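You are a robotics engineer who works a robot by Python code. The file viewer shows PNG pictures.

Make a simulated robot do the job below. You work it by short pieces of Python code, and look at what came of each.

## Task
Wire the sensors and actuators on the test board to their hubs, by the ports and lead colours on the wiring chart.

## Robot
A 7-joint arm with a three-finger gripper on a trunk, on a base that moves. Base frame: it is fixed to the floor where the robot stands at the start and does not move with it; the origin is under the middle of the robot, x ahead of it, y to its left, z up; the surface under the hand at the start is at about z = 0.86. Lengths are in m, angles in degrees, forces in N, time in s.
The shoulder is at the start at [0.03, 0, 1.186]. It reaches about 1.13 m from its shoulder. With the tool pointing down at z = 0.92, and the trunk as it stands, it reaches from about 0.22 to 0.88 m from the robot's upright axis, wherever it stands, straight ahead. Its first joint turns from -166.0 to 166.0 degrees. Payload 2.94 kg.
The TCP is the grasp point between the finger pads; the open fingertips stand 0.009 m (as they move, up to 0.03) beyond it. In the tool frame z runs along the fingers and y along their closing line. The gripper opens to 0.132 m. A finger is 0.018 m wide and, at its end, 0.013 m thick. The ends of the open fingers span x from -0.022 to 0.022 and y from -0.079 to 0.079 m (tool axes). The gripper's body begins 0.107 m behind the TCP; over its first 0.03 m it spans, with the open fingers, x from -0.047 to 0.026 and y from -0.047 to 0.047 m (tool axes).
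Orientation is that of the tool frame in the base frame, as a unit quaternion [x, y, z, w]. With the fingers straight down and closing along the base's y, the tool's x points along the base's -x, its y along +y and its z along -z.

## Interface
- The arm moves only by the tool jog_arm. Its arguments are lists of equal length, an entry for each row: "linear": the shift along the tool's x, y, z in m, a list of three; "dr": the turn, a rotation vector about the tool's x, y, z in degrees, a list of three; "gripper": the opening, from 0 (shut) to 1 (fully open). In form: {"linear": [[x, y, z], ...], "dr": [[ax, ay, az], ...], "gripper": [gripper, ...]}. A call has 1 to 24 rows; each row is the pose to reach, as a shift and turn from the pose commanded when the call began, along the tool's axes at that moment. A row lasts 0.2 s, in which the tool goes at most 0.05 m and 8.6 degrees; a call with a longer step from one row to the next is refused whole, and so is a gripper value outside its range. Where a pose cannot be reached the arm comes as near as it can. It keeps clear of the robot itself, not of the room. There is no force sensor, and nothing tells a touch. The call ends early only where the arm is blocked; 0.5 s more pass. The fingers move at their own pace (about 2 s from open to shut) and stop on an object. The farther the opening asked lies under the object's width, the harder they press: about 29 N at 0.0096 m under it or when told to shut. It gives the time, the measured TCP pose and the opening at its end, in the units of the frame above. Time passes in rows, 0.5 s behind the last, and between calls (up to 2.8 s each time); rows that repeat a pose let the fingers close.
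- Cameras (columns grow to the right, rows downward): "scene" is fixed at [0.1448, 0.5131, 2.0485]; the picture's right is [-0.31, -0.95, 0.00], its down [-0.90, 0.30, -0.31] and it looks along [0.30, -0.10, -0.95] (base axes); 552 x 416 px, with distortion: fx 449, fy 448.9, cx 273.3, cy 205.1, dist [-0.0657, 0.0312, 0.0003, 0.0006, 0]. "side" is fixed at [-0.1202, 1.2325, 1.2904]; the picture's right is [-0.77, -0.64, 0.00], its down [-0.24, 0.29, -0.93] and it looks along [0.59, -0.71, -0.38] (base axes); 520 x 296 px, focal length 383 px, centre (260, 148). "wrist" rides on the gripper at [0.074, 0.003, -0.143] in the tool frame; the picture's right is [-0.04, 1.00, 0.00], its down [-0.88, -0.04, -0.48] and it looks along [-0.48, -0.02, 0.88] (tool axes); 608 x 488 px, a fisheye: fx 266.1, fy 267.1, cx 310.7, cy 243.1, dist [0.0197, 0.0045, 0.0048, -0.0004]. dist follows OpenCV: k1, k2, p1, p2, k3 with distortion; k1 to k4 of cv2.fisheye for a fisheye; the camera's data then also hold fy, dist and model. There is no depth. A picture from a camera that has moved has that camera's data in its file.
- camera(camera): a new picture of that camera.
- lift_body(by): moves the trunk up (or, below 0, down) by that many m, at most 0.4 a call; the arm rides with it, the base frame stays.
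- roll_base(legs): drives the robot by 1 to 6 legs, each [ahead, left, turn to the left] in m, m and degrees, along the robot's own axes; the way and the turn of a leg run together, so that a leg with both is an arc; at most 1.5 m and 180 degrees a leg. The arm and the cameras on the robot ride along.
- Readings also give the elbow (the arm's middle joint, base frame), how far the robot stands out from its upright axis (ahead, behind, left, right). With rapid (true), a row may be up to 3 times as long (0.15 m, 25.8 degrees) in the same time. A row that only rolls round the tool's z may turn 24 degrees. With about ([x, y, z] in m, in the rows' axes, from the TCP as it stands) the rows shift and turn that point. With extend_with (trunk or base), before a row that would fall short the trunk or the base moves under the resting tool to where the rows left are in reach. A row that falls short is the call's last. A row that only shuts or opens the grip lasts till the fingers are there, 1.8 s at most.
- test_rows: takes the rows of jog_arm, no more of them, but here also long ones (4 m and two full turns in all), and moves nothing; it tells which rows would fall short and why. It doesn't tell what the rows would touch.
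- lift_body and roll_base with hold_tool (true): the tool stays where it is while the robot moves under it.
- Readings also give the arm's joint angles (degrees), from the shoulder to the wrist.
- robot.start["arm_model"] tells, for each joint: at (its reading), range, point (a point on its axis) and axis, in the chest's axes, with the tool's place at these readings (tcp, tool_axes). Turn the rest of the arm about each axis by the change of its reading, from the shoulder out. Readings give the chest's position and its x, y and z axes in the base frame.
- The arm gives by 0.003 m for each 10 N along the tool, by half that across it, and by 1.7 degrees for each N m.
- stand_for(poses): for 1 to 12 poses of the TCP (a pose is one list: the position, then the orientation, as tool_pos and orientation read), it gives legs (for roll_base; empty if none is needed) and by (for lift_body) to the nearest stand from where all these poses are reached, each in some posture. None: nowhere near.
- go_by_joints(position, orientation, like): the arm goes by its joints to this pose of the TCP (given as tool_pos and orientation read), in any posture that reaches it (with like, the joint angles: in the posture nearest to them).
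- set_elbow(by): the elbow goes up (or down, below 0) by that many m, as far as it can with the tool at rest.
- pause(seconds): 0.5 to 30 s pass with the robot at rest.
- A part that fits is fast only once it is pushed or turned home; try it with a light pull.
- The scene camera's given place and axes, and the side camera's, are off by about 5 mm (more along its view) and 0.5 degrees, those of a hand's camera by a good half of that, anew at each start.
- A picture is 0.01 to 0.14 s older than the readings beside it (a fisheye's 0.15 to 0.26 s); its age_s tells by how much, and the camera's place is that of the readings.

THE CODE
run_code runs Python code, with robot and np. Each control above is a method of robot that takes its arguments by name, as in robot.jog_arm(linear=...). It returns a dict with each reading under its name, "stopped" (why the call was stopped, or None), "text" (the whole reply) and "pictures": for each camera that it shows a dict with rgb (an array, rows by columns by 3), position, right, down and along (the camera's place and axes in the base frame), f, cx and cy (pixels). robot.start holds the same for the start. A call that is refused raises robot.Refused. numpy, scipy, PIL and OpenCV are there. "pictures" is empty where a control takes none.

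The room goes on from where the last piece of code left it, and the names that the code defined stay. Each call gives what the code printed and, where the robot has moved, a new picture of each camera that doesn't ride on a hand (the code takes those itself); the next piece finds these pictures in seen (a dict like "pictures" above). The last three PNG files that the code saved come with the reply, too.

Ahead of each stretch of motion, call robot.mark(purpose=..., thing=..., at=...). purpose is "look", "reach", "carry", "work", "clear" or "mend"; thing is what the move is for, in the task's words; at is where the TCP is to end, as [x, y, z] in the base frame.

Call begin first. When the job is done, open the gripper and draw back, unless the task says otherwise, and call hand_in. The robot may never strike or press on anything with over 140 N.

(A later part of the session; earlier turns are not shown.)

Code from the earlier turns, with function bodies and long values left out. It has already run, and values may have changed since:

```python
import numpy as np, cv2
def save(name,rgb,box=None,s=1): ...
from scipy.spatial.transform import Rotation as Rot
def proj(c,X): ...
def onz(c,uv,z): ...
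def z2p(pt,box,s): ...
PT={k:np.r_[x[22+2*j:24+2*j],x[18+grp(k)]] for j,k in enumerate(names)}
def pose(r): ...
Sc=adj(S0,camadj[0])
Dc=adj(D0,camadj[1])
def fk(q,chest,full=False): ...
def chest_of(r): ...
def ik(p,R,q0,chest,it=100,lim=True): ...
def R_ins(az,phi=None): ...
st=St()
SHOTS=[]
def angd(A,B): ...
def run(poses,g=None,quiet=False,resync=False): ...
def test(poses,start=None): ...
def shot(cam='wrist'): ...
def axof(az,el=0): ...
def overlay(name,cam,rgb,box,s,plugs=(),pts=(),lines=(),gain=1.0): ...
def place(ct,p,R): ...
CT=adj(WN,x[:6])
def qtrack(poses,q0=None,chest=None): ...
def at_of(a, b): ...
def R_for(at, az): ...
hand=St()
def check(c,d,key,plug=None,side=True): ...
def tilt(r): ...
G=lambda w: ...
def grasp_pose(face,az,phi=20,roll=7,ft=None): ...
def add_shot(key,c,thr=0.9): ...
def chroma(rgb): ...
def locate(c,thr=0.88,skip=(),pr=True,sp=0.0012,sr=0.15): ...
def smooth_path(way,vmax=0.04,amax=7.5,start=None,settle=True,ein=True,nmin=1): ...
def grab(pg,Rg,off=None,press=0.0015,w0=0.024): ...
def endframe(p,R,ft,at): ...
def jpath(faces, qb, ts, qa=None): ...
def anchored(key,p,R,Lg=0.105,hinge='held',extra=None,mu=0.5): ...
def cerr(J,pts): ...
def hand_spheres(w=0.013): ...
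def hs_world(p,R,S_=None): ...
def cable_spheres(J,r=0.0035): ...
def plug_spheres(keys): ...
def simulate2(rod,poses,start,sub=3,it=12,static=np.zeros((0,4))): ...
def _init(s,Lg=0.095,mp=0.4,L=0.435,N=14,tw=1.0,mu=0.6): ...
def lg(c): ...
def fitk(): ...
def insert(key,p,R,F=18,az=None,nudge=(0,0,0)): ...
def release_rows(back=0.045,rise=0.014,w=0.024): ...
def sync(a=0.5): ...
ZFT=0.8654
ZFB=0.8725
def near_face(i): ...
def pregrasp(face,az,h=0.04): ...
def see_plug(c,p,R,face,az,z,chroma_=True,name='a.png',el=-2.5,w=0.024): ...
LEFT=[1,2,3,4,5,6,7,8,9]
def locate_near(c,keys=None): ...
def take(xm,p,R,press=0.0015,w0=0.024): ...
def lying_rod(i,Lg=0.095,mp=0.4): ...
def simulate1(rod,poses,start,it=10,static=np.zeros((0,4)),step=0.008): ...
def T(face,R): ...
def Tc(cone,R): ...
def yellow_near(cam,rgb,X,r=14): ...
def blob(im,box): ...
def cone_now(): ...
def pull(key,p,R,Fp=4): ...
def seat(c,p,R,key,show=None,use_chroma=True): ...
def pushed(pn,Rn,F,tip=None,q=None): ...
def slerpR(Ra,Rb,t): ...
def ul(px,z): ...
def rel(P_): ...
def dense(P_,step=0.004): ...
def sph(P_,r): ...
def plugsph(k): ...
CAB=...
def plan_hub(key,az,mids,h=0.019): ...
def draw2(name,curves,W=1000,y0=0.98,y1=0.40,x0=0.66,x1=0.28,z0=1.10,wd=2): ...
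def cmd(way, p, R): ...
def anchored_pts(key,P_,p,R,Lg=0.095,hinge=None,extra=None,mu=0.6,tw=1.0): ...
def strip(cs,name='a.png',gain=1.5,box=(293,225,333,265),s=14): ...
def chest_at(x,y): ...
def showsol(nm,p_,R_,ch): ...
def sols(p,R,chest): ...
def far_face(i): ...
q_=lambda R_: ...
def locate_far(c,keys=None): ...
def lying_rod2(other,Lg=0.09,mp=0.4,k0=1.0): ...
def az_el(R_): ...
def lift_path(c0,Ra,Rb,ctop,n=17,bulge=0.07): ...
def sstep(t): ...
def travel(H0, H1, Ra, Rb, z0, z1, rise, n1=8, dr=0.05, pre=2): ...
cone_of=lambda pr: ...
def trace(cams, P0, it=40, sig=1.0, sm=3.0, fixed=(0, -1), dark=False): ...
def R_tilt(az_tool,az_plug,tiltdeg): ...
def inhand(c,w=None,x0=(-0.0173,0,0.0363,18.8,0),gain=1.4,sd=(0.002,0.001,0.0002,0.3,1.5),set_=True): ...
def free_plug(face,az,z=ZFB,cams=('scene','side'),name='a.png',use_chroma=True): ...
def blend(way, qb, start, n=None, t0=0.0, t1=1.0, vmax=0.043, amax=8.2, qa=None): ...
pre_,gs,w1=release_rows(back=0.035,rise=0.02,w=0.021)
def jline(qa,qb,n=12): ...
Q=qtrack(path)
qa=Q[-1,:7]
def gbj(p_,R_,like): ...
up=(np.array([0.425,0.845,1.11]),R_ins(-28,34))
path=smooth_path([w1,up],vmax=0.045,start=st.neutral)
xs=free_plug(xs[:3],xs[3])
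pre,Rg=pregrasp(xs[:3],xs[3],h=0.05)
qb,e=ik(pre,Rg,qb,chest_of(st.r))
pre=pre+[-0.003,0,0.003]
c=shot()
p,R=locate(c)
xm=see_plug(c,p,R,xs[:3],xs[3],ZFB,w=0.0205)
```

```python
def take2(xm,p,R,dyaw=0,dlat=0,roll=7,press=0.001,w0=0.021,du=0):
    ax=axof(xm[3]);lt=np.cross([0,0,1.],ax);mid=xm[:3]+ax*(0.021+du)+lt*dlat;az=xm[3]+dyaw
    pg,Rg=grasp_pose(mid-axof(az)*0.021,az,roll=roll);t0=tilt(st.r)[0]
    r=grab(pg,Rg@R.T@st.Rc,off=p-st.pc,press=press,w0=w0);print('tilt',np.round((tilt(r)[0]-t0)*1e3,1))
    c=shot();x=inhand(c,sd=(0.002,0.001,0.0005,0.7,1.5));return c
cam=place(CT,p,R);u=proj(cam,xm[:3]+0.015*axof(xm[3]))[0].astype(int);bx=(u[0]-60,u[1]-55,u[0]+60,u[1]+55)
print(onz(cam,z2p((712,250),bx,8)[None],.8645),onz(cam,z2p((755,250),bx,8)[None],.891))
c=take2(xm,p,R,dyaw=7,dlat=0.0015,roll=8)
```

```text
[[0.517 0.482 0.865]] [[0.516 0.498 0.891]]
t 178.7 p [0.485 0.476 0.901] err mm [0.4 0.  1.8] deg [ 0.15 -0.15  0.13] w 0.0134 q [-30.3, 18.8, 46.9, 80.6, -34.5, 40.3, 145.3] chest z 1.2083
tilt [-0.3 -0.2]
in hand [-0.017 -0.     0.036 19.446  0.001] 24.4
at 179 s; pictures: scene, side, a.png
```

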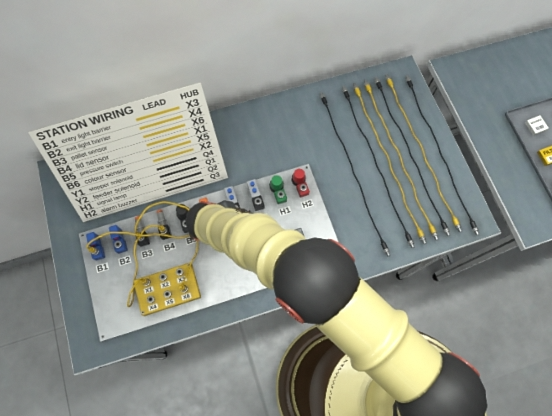

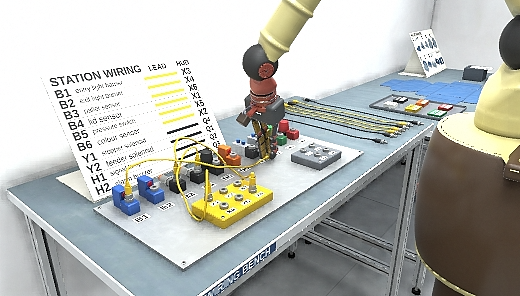

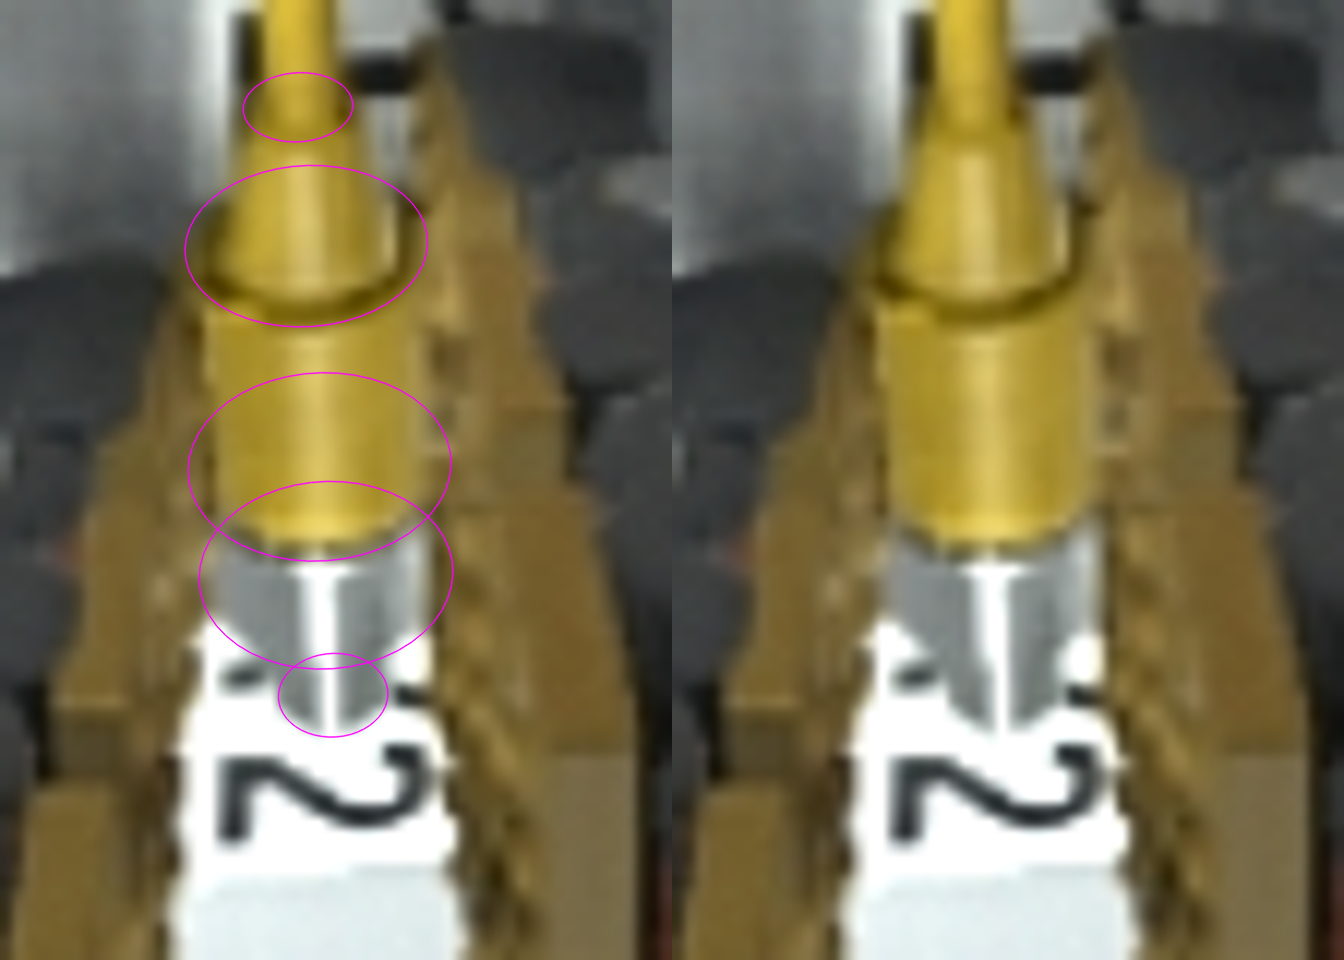

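```python
p,R=locate(c)
def lastshot(nm,k=0): return [x for x in SHOTS if x['name']==nm][-1-k]
s=lastshot('scene');d=lastshot('side')
def resamp(P_,n):
    D=dense(P_,0.001);D=np.r_[D,[P_[-1]]];return D[np.linspace(0,len(D)-1,n).astype(int)]
cams=[(Sc,s['rgb']),(Dc,d['rgb'])]
G0=[(0.532,0.754,0.9375),(0.54,0.75,0.975),(0.575,0.71,0.985),(0.578,0.64,0.955),(0.54,0.603,0.92),(0.48,0.61,0.895),(0.42,0.648,0.905),(0.37,0.677,0.932)]
G1=[(0.532,0.692,.9375),(0.537,0.70,.96),(0.525,0.745,.955),(0.495,0.775,.915),(0.45,0.79,.88),(0.385,0.81,.878),(0.362,0.815,.93),(0.385,0.795,.975),(0.407,0.772,.965),(0.412,0.767,.9355)]
G3=[(0.532,0.878,.9375),(0.532,0.872,.968),(0.53,0.83,.985),(0.52,0.76,.965),(0.51,0.68,.935),(0.50,0.60,.905),(0.492,0.54,.875),(0.491,0.488,.871)]
T_={}
for k,g in((0,G0),(1,G1),(3,G3)):
    P_=trace(cams,resamp(g,12),sig=2.0,it=25);T_[k]=trace(cams,P_,sig=1.0,it=25);CAB[k]=dense(T_[k]);print(k,round(len(CAB[k])*.004,3))
L_=[CAB[k] for k in(0,1,3)]
overlay('a.png',Sc,s['rgb'],(70,170,290,330),5,lines=L_);overlay('b.png',Dc,d['rgb'],(100,120,300,230),6,lines=L_)
```

```text
locate ['B6', 'Q1', 'Q2', 'Q3', 'Q4', 'Y1'] d mm [ 0.2  3.3 -0.6] deg [ 0.01 -0.2   0.02] max res px 0.25 | true-cmd [-0.1  2.4  0.9] [ 0.08 -0.34  0.16]
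0 0.44
1 0.392
3 0.436
at 179 s; pictures: a.png, b.png
```

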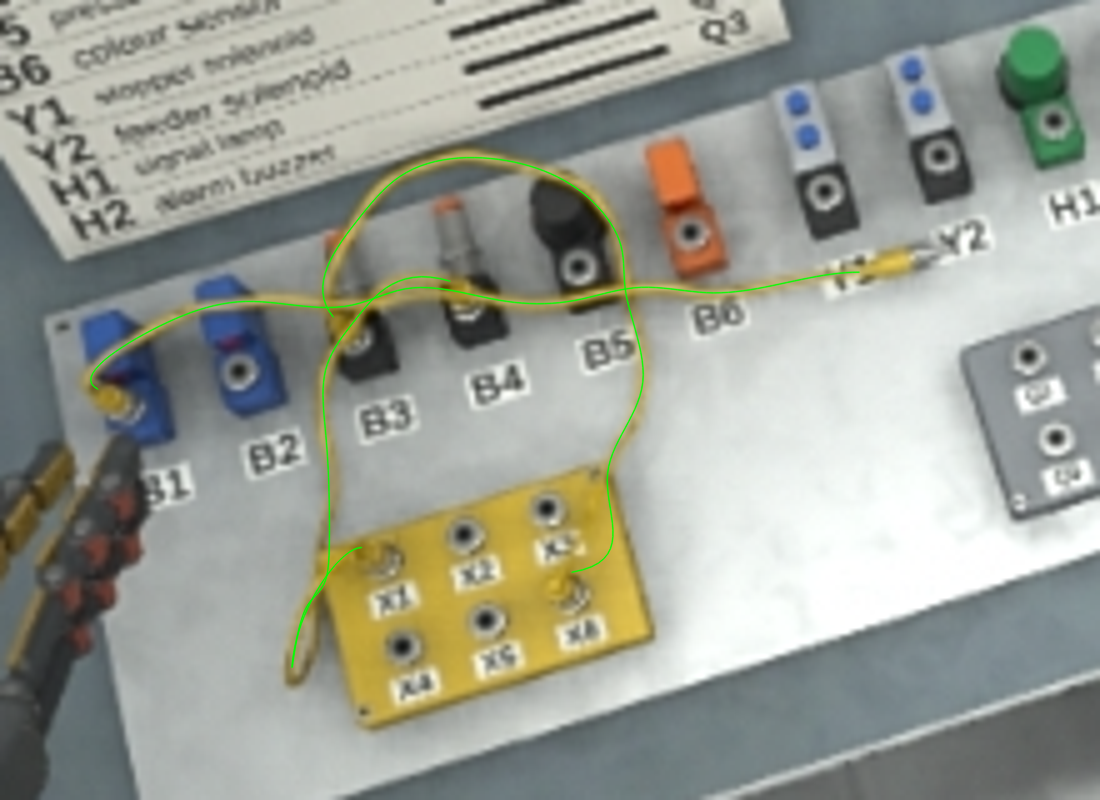

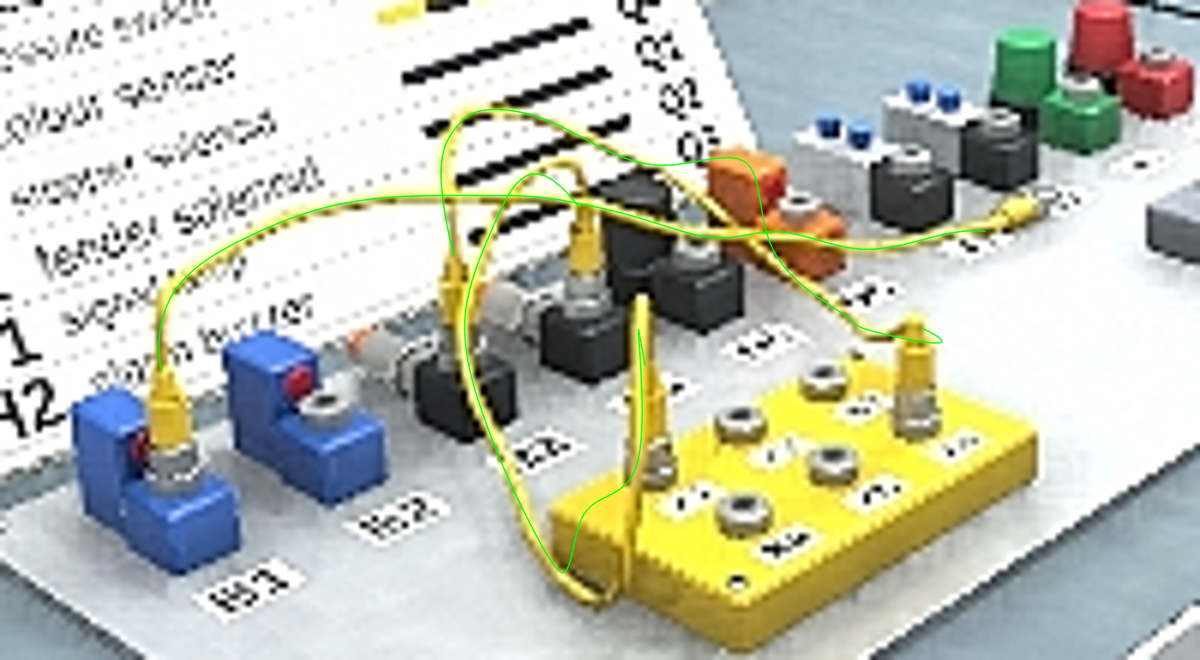

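```python
CAB[0]=dense(G0);CAB[1]=dense(G1)
PLUGGED=['B3','X6','B4','X1']
def statics(keys): return np.vstack([sph(CAB[k],0.0025) for k in keys]+[plugsph(k) for k in PLUGGED])
stat=statics([0,1]);f0=p+R@hand.ft;print(np.round(T_[3],3))
def plan_hub(key,az,mids,h=0.0205,lift=(-0.004,0.003,0.03),vmax=0.04):
    Rd=R_for(hand.at,az)
    way=[T(f0+lift,R)]+[T(f,Rm) for f,Rm in mids]+[T(PT[key]+[0,0,h+0.028],Rd),T(PT[key]+[0,0,h],Rd)]
    return smooth_path(way,vmax=vmax,start=(p,R))
cands={'A':[((0.45,0.54,0.985),R_ins(90,62)),((0.42,0.65,0.99),R_ins(90,25))],
 'B':[((0.53,0.53,1.02),R_ins(90,70)),((0.56,0.64,1.10),R_ins(90,40)),((0.48,0.69,1.05),R_ins(90,22))],
 'C':[((0.40,0.52,0.99),R_ins(90,62)),((0.35,0.60,1.0),R_ins(90,30)),((0.38,0.66,0.99),R_ins(90,20))],
 'D':[((0.49,0.52,1.0),R_ins(90,70)),((0.50,0.62,1.04),R_ins(90,40)),((0.45,0.67,1.0),R_ins(90,22))]}
res={}
for k,m in cands.items():
    path=plan_hub('X3',90,m);outs=[]
    for Lg in(0.09,0.11):
        rd=anchored_pts('B1',T_[3][1:-1],p,R,Lg=Lg,hinge='held',extra=stat);outs.append(simulate2(rd,path,(p,R),static=stat)[-1])
    res[k]=(path,outs);print(k,len(path))
draw2('a.png',[CAB[0]]+[res[k][1][0] for k in res]+[CAB[1]]);draw2('b.png',[CAB[0]]+[res[k][1][1] for k in res]+[CAB[1]])
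```

```text
[[0.532 0.878 0.938]
 [0.535 0.867 0.962]
 [0.543 0.835 0.968]
 [0.543 0.788 0.968]
 [0.528 0.739 0.959]
 [0.531 0.714 0.949]
 [0.517 0.672 0.93 ]
 [0.51  0.635 0.911]
 [0.51  0.604 0.904]
 [0.5   0.568 0.887]
 [0.495 0.524 0.878]
 [0.491 0.488 0.871]]
A 17
B 20
C 18
D 18
at 179 s; pictures: a.png, b.png
```

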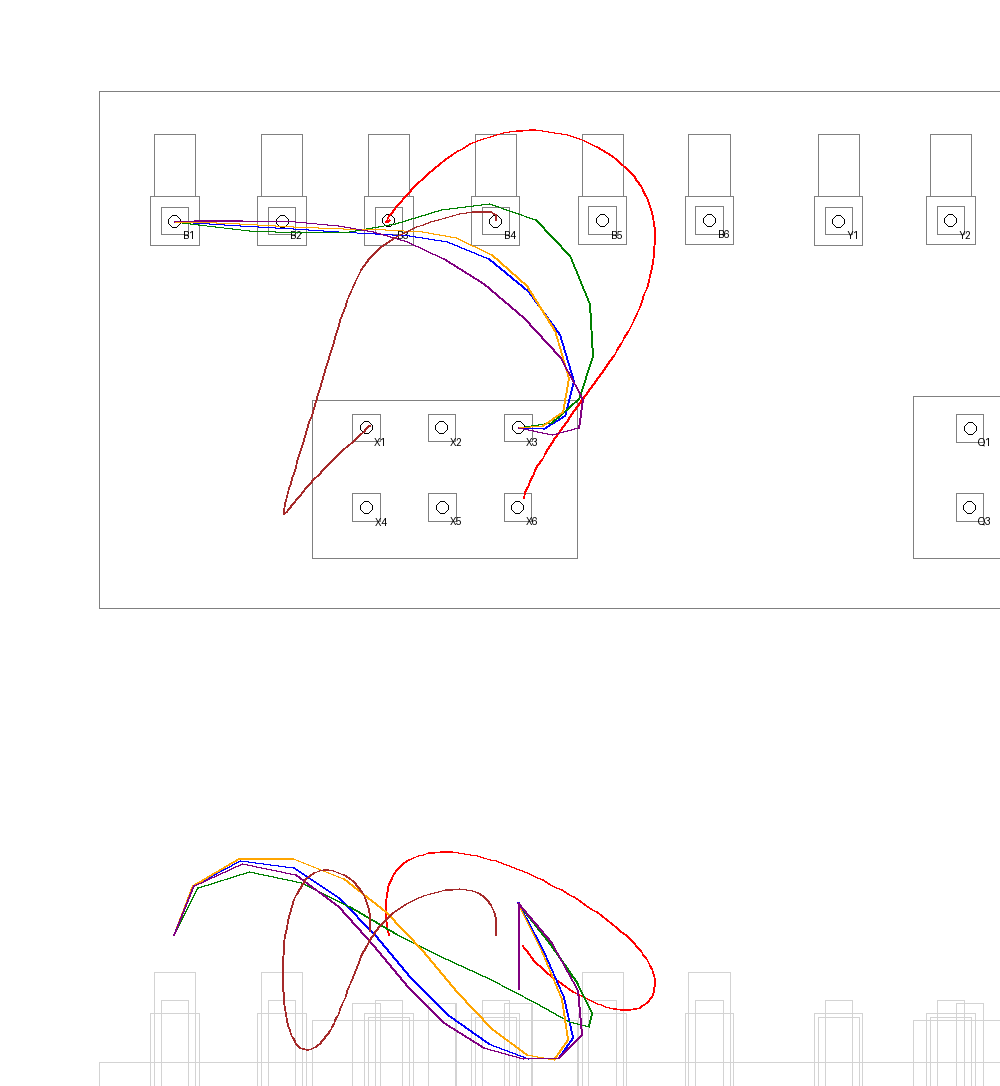

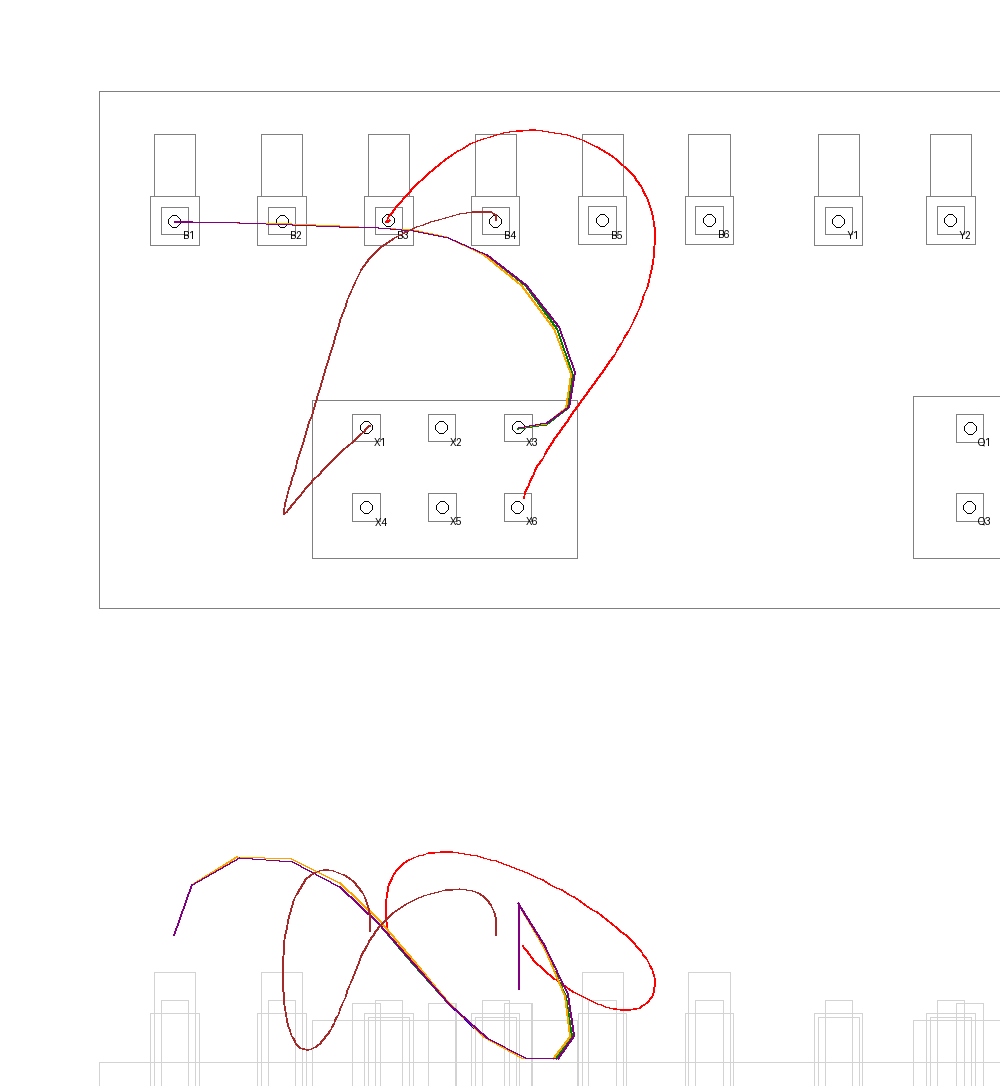

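```python
Rd=R_for(hand.at,74)
way=[T(f0+[-0.005,0.003,0.03],R),T((0.435,0.53,0.985),R_ins(86,64)),T((0.395,0.635,0.99),R_ins(76,26)),T(PT['X3']+[0,0,0.048],Rd),T(PT['X3']+[0,0,0.021],Rd)]
path=smooth_path(way,vmax=0.04);print(len(path),test(path));print(np.round(qtrack(path)[::4]))
robot.mark(purpose='carry',thing='yellow lead from B1 to X3',at=way[-1][0].tolist())
r=run(path,g=0);sync()
c=shot();s=shot('scene');d=shot('side');x=inhand(c);p,R=check(c,d,'X3');save('c.png',c['rgb'],s=2)
```

```text
18 every row is in reach
[[-31.  18.  46.  81. -33.  42. 144.   0.]
 [-23.   7.  42.  92.   7.  32. 108.   0.]
 [-14.  -4.  53.  94.  56.  39.  65.   0.]
 [-14. -14.  75.  91. 100.  52.  31.   0.]
 [-19.  -1.  86.  76. 117.  61.  18.   0.]]
t 182.8 p [0.404 0.653 0.947] err mm [-0.7  1.5 -0. ] deg [-0.15  0.03  0.07] w 0.0134 q [-18.6, -1.7, 85.4, 77.1, 117.0, 60.6, 18.0] chest z 1.2078
in hand [-0.017 -0.001  0.036 18.852  1.808] 19.1
  locate ['B2', 'B5', 'B6', 'X3', 'X4', 'X5', 'Y1'] d mm [ 0.7 -1.1  0.5] deg [ 0.03 -0.04  0.03] max res px 0.41 | true-cmd [-0.7 -2.2 -0.2] [-0.06 -0.03  0.06]
tip-socket mm [-1.9 -1.4  7.3] axis [1.9 0.2]
at 183 s; pictures: scene, side, a.png, b.png, c.png
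```

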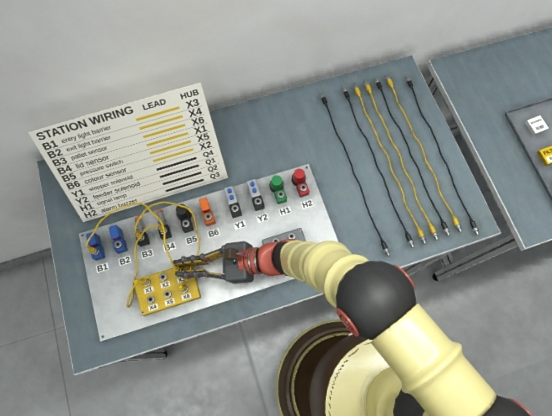

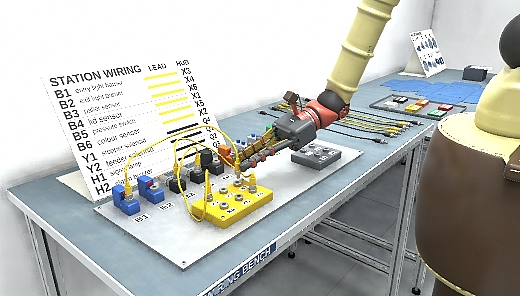

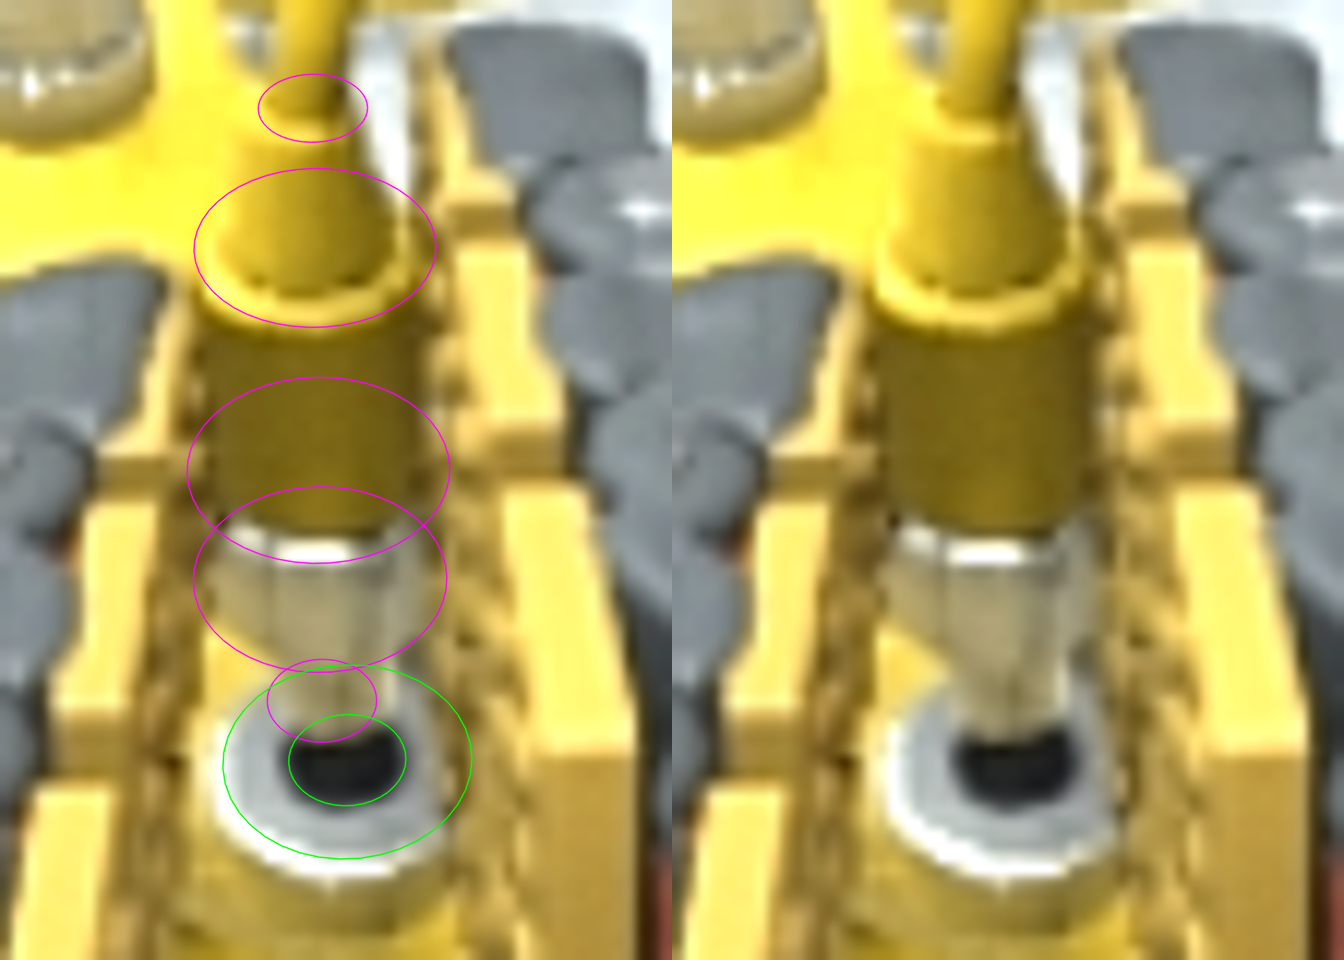

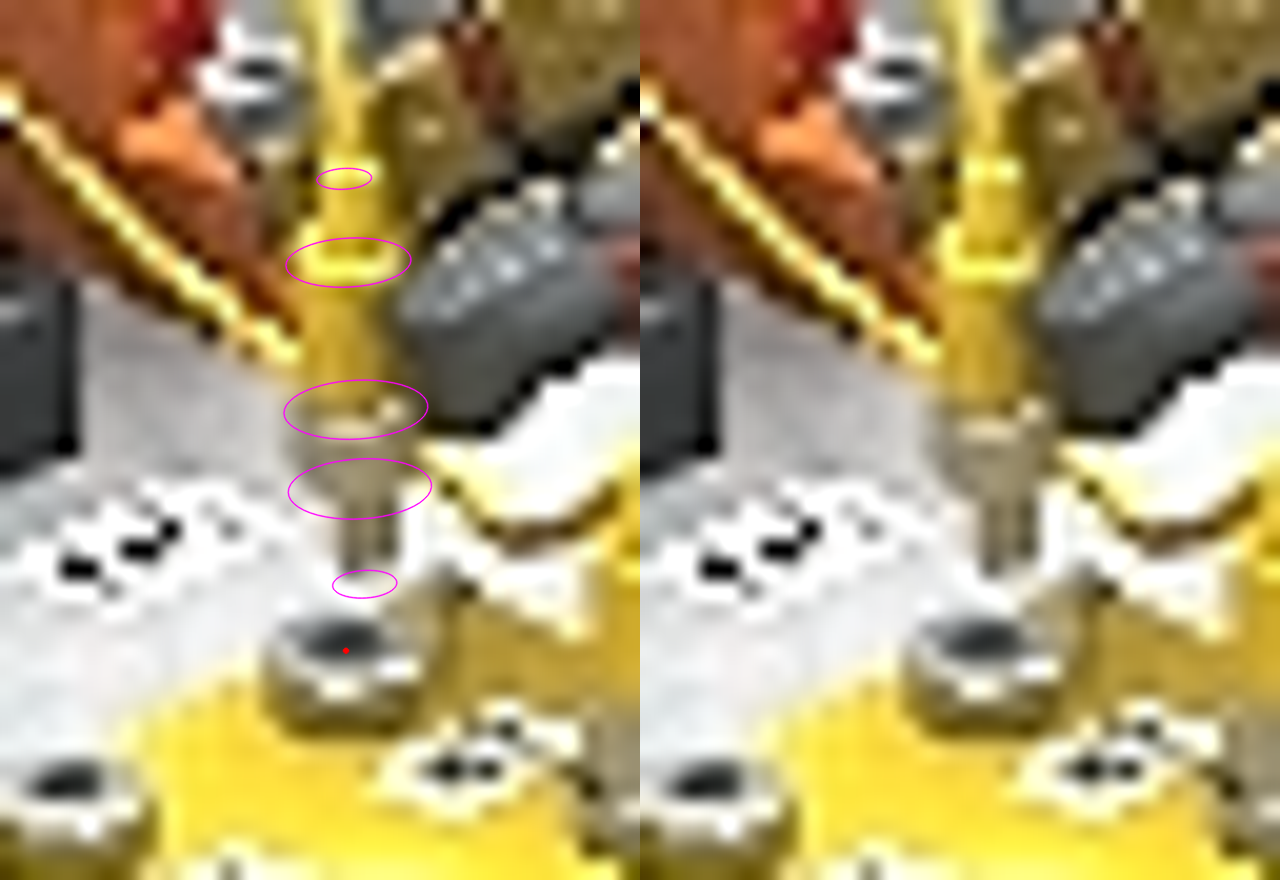

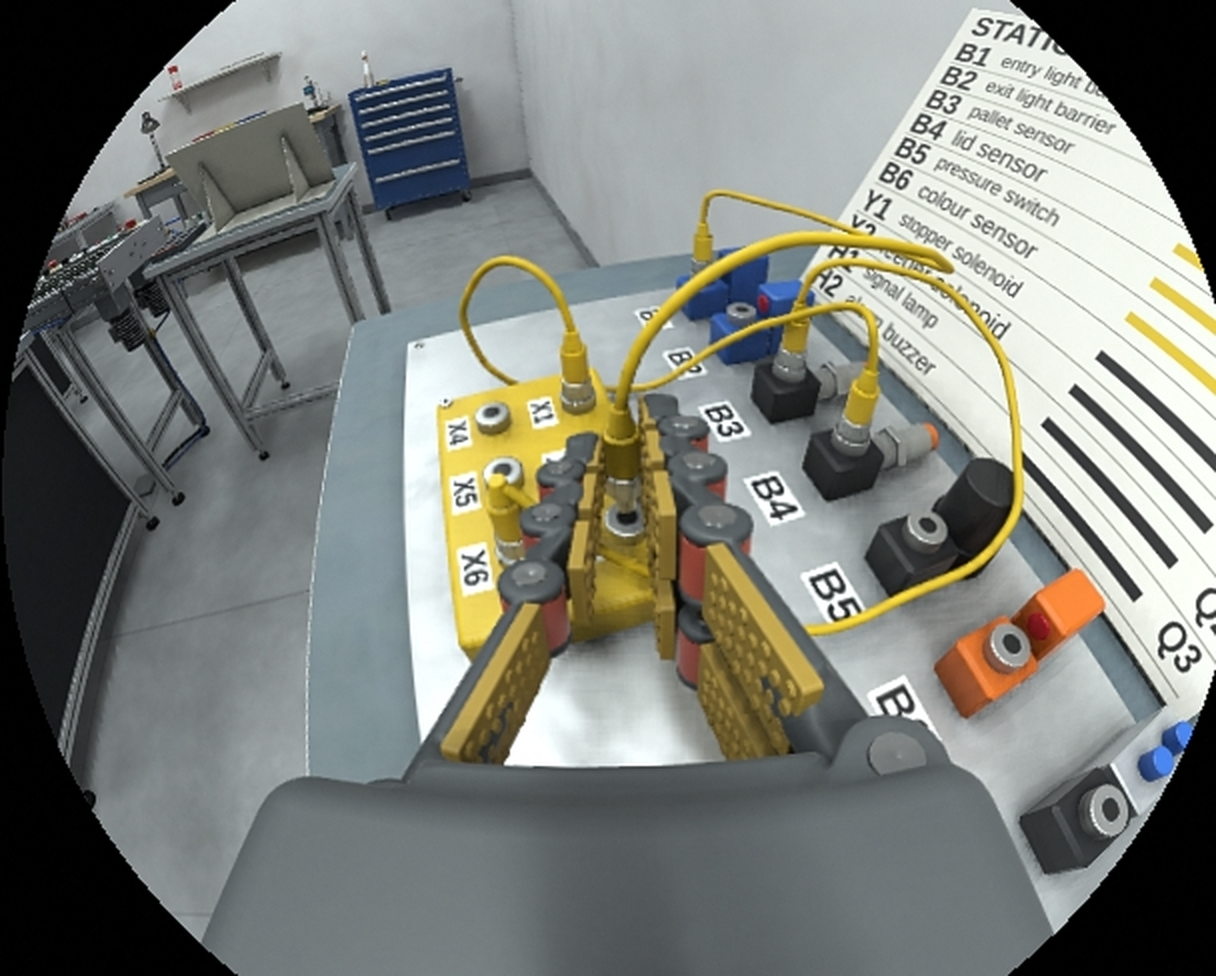

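```python
hand.ft=np.array([-0.0171,0.0,0.0363]);hand.at=at_of(19.0,-0.2);p,R=check(c,d,'X3',side=False)
r=insert('X3',p,R,F=13,az=74,nudge=(-0.0002,0,0))
c=shot();p,R=check(c,None,'X3',side=False)
```

```text
locate ['B2', 'B5', 'B6', 'X3', 'X4', 'X5', 'Y1'] d mm [ 0.7 -1.1  0.5] deg [ 0.03 -0.04  0.03] max res px 0.41 | true-cmd [-0.7 -2.2 -0.2] [-0.06 -0.03  0.06]
tip-socket mm [-0.7 -1.7  7.1] axis [-0.1  0.6]
t 185.4 p [0.403 0.654 0.927] err mm [-0.   0.8  8.9] deg [ 1.37 -0.63  0.24] w 0.0134 q [-18.6, 2.6, 86.4, 73.5, 117.9, 62.2, 16.5] chest z 1.2079
tilt change [-2.  -1.2]
  locate ['B2', 'B5', 'B6', 'X2', 'X4'] d mm [ 1.5 -1.8 -1. ] deg [-0.16  0.04 -0.03] max res px 0.31 | true-cmd [ 1.4 -1.5  7.4] [ 1.13 -0.56  0.23]
tip-socket mm [  0.1  -0.3 -13.6] axis [ 0.1 -0.1]
at 185 s; pictures: scene, side, a.png
```

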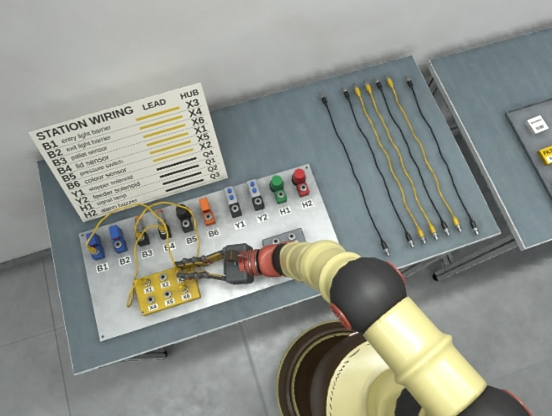

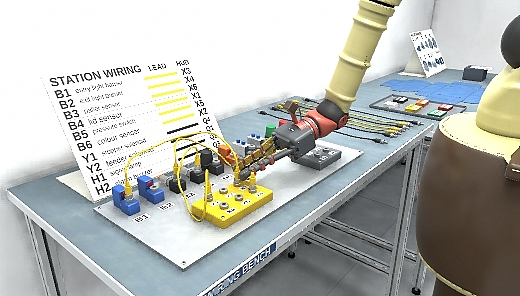

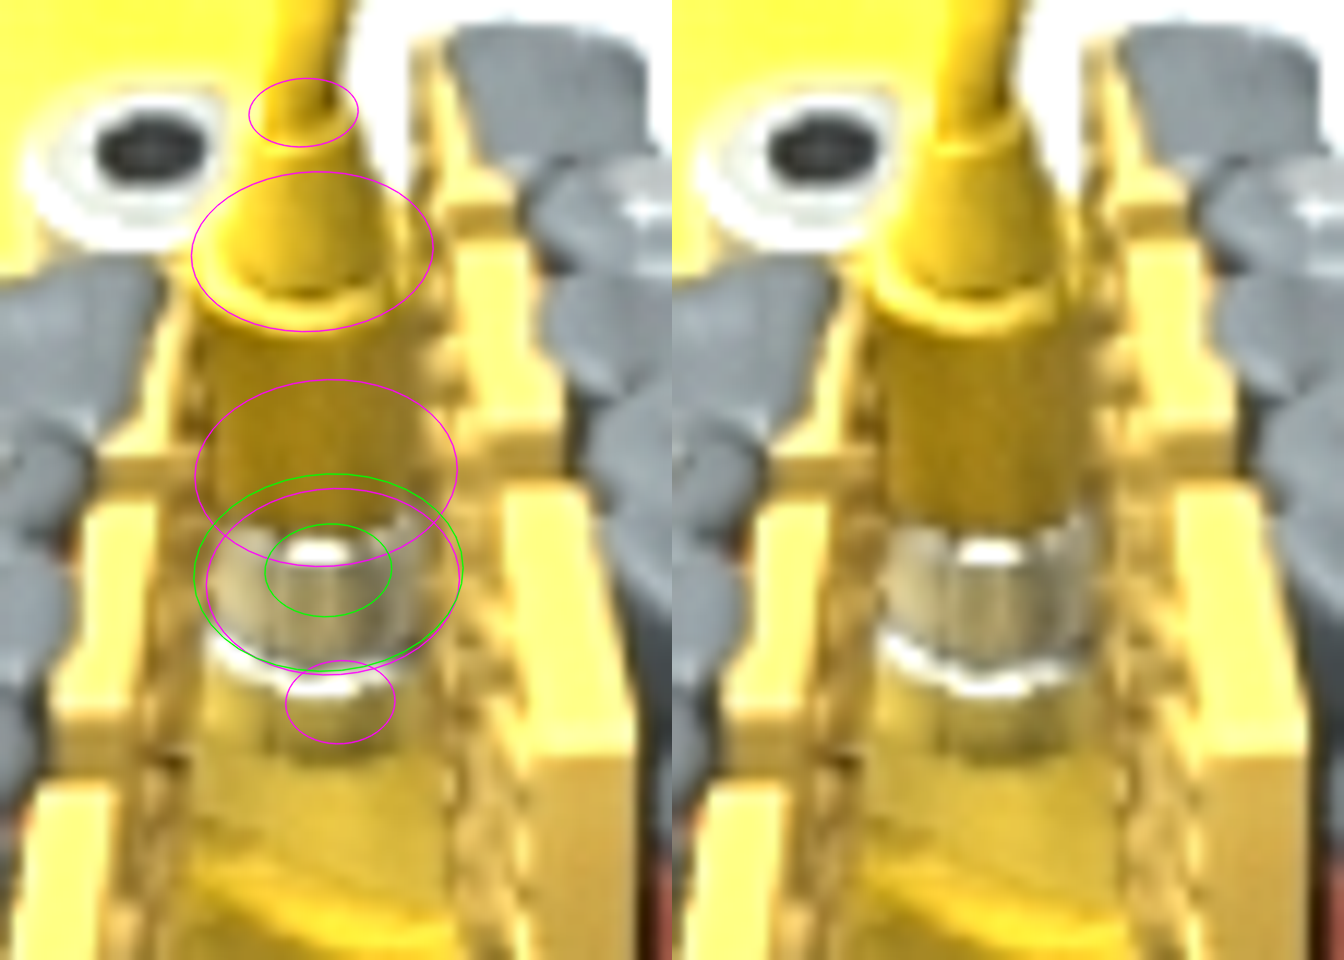

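```python
cA=c;r=pull('X3',p,R,Fp=4)
c=shot();p,R=check(c,None,'X3',side=False);strip([cA,c])
ff,fa=far_face(5);pre,Rg=pregrasp(ff,180,h=0.04)
pre_,gs,w1=release_rows(back=0.03,rise=0.022,w=0.022)
path=smooth_path([w1,(np.array([0.45,0.50,1.04]),R_ins(100,45)),(np.array([0.68,0.17,1.04]),R_ins(155,90)),(pre,Rg)],vmax=0.046,amax=8.2,start=st.neutral)
print(len(path));print(np.round(qtrack(path)[::3]));print(test(path))
```

```text
t 186.3 p [0.403 0.654 0.927] err mm [-2.3 -0.5 -1.2] deg [-0.32  0.1  -0.05] w 0.013 q [-18.7, 1.8, 86.5, 74.3, 118.3, 62.2, 16.1] chest z 1.2065
tilt change [0.6 0.2]
  locate ['B2', 'B5', 'B6', 'X2', 'X4'] d mm [ 1.7 -1.2 -1. ] deg [ 0.    0.24 -0.18] max res px 0.44 | true-cmd [-0.8 -2.7 -2.9] [-0.32  0.29 -0.16]
tip-socket mm [  0.2  -0.2 -13.7] axis [ 0.1 -0.1]
22
[[-16.  -1.  86.  77. 116.  62.  17.   0.]
 [ -6.  -2.  69.  81.  77.  58.  36.   0.]
 [ -1.   5.  56.  74.  45.  64.  48.   0.]
 [  3.  15.  49.  61.  25.  69.  40.   0.]
 [  6.  24.  44.  50.   9.  69.  27.   0.]
 [ 11.  32.  41.  42.   2.  62.   9.   0.]
 [ 19.  43.  40.  33.  13.  50. -21.   0.]
 [ 22.  49.  39.  28.  18.  49. -30.   0.]]
every row is in reach
at 186 s; pictures: scene, side, a.png
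```

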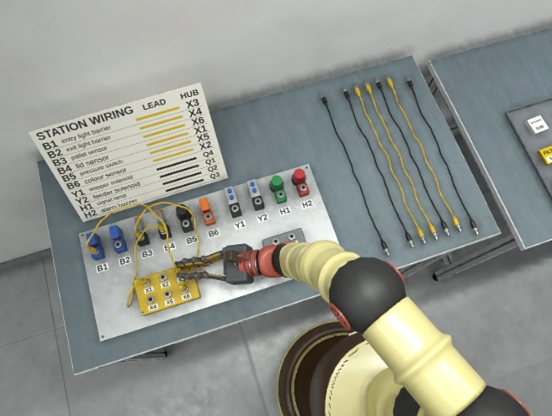

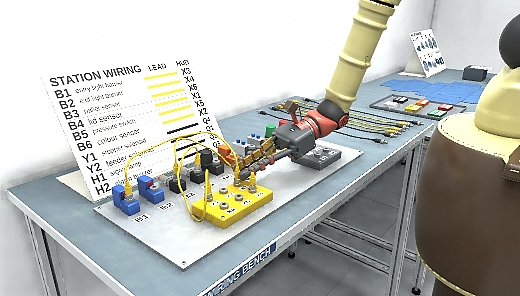

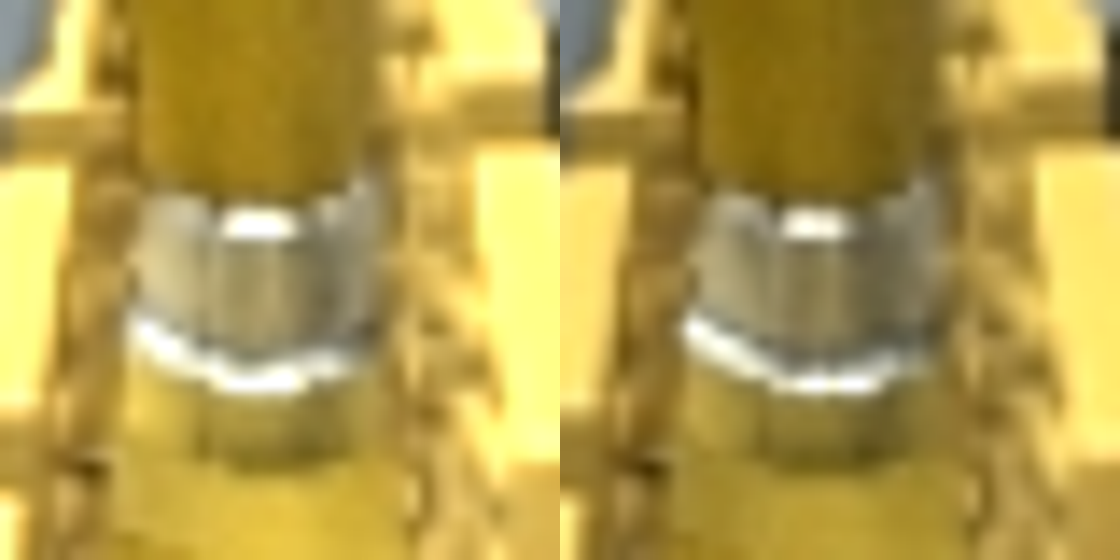

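```python
def release_rows(back=0.045,rise=0.014,w=0.022):
    pn,Rn=st.neutral;b=-Rn[:,2]*[1,1,0];b/=np.linalg.norm(b)
    return [pushed(pn,Rn,5),pushed(pn,Rn,1)],[0,G(w)],(pn+b*back+[0,0,rise],Rn)
pre_,gs,w1=release_rows(back=0.03,rise=0.022,w=0.0215);PLUGGED+=['B1','X3']
robot.mark(purpose='reach',thing='next yellow lead, for B2 to X4',at=grasp_pose(ff,180)[0].tolist())
r=run(pre_+path,g=gs+[G(0.0215)]*len(path));sync()
c=shot();p,R=locate_far(c);xm=see_plug(c,p,R,ff,fa,ZFT,w=0.0215)
```

```text
t 192.2 p [0.778 0.025 0.933] err mm [ 0.6  0.1 -0.8] deg [ 0.13  0.16 -0.13] w 0.0217 q [21.5, 47.2, 36.9, 33.3, 18.6, 47.3, -31.1] chest z 1.2078
    2 [3.2 1.6] 180.6 9.6
    5 [0.8 2.4] 179.3 10.2
    7 [0.9 1.5] 179.1 9.4
    8 [2.5 1.7] 180.1 8.9
    9 [1.7 1.1] 177.4 9.7
  far: n 5 d mm [-1.8 -2.   0.1] [-0.01  0.01  0.04] res [ 0.7 -1.5 -0.9  1.3  0.2  1.  -0.4 -0.9  0.3 -0.2] true-cmd [-1.7 -2.  -0.6]
plug [  0.806   0.029   0.865 178.929  -2.5  ] rms 6.6 moved [-1.3  0.3 -0. ]
at 192 s; pictures: scene, side, a.png
```

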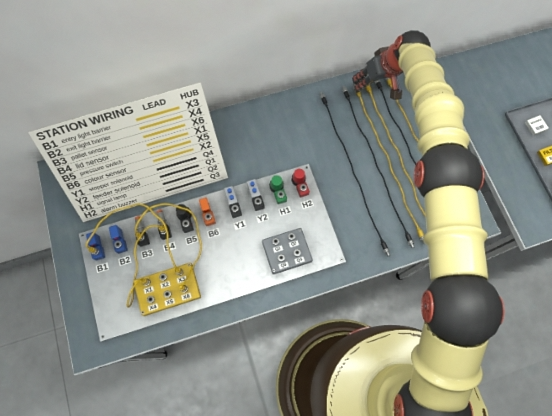

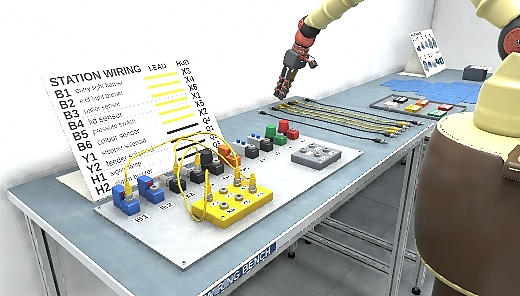

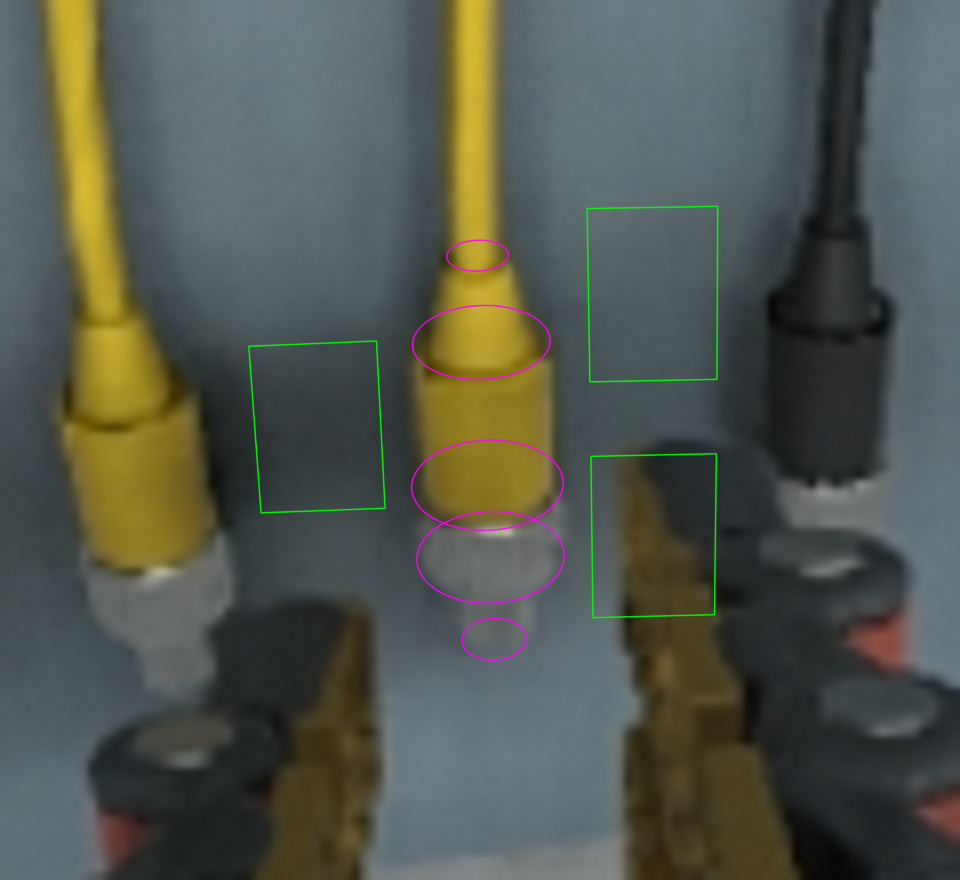

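```python
c=take2(xm,p,R,w0=0.0215);LEFT.remove(5)
c0=cone_now();Ra=st.Rc.copy();Rb=R_tilt(-58,-100,18);print(angd(Ra,Rb))
pathA=lift_path(c0,Ra,Rb,np.array([0.385,0.074,1.288]),n=18,bulge=0.085)
print(max(np.linalg.norm(a[0]-b[0]) for a,b in zip(pathA,pathA[1:])),max(angd(a[1],b[1]) for a,b in zip(pathA,pathA[1:])))
print(np.round(qtrack(pathA)[2::3]));print(test(pathA))
```

```text
t 194.2 p [0.779 0.027 0.892] err mm [-0.1 -1.2 -1.4] deg [0.2  0.08 0.02] w 0.0134 q [21.2, 49.6, 37.3, 32.5, 18.9, 45.1, -30.6] chest z 1.1986
tilt [0.1 0. ]
in hand [-0.018 -0.     0.036 19.213 -0.942] 8.8
132.05480751354852
0.04208381006621861 8.754918123349942
[[ 18.  38.  39.  39.   5.  50. -32.   0.]
 [ 13.  22.  42.  49. -13.  53. -40.   0.]
 [  8.   3.  48.  62. -31.  52. -47.   0.]
 [  4. -18.  54.  80. -48.  50. -54.   0.]
 [  0. -43.  56. 102. -64.  48. -65.   0.]
 [ -1. -52.  54. 112. -68.  46. -71.   0.]]
every row is in reach
at 194 s; pictures: scene, side, a.png
```

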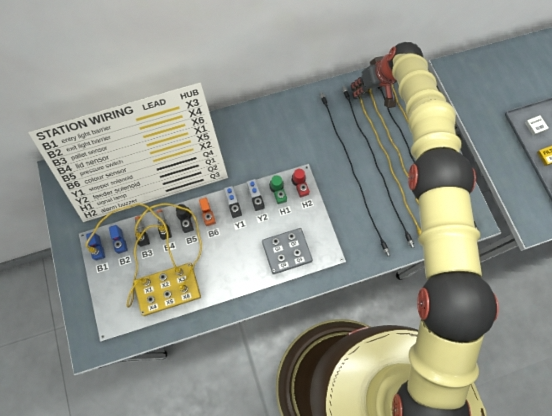

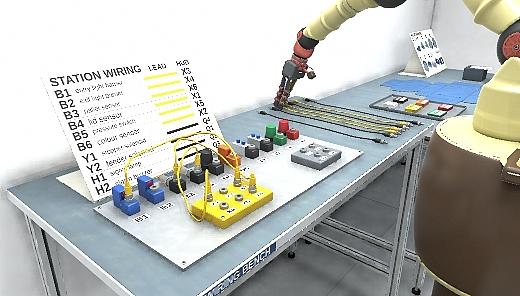

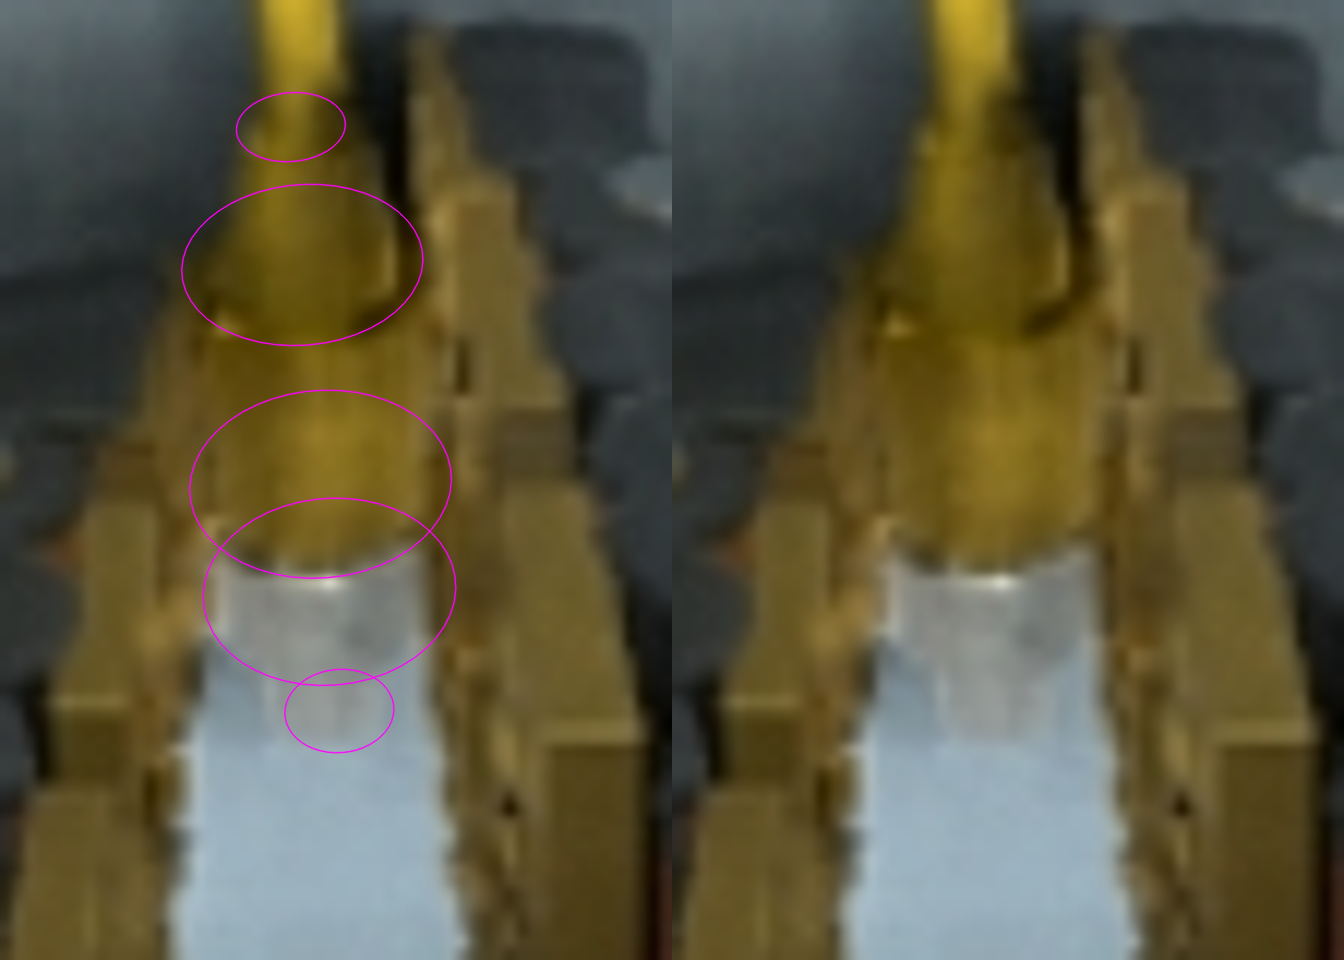

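```python
pathA=lift_path(c0,Ra,Rb,np.array([0.385,0.074,1.286]),n=19,bulge=0.085)
robot.mark(purpose='carry',thing='yellow lead to B2',at=T(PT['B2']+[0,0,0.02],R_for(hand.at,-15))[0].tolist())
r=run(pathA,g=0);sync()
c=shot();s=shot('scene');d=shot('side');save('a.png',d['rgb'],box=(280,0,460,170),s=6);save('b.png',c['rgb'],s=1.5)
```

```text
t 199.0 p [0.367 0.099 1.282] err mm [-2.3 -0.7 -2.5] deg [ 0.09 -0.13  0.17] w 0.0134 q [0.7, -48.7, 49.9, 114.2, -69.3, 44.7, -69.6] chest z 1.1936
at 199 s; pictures: scene, side, a.png, b.png
```

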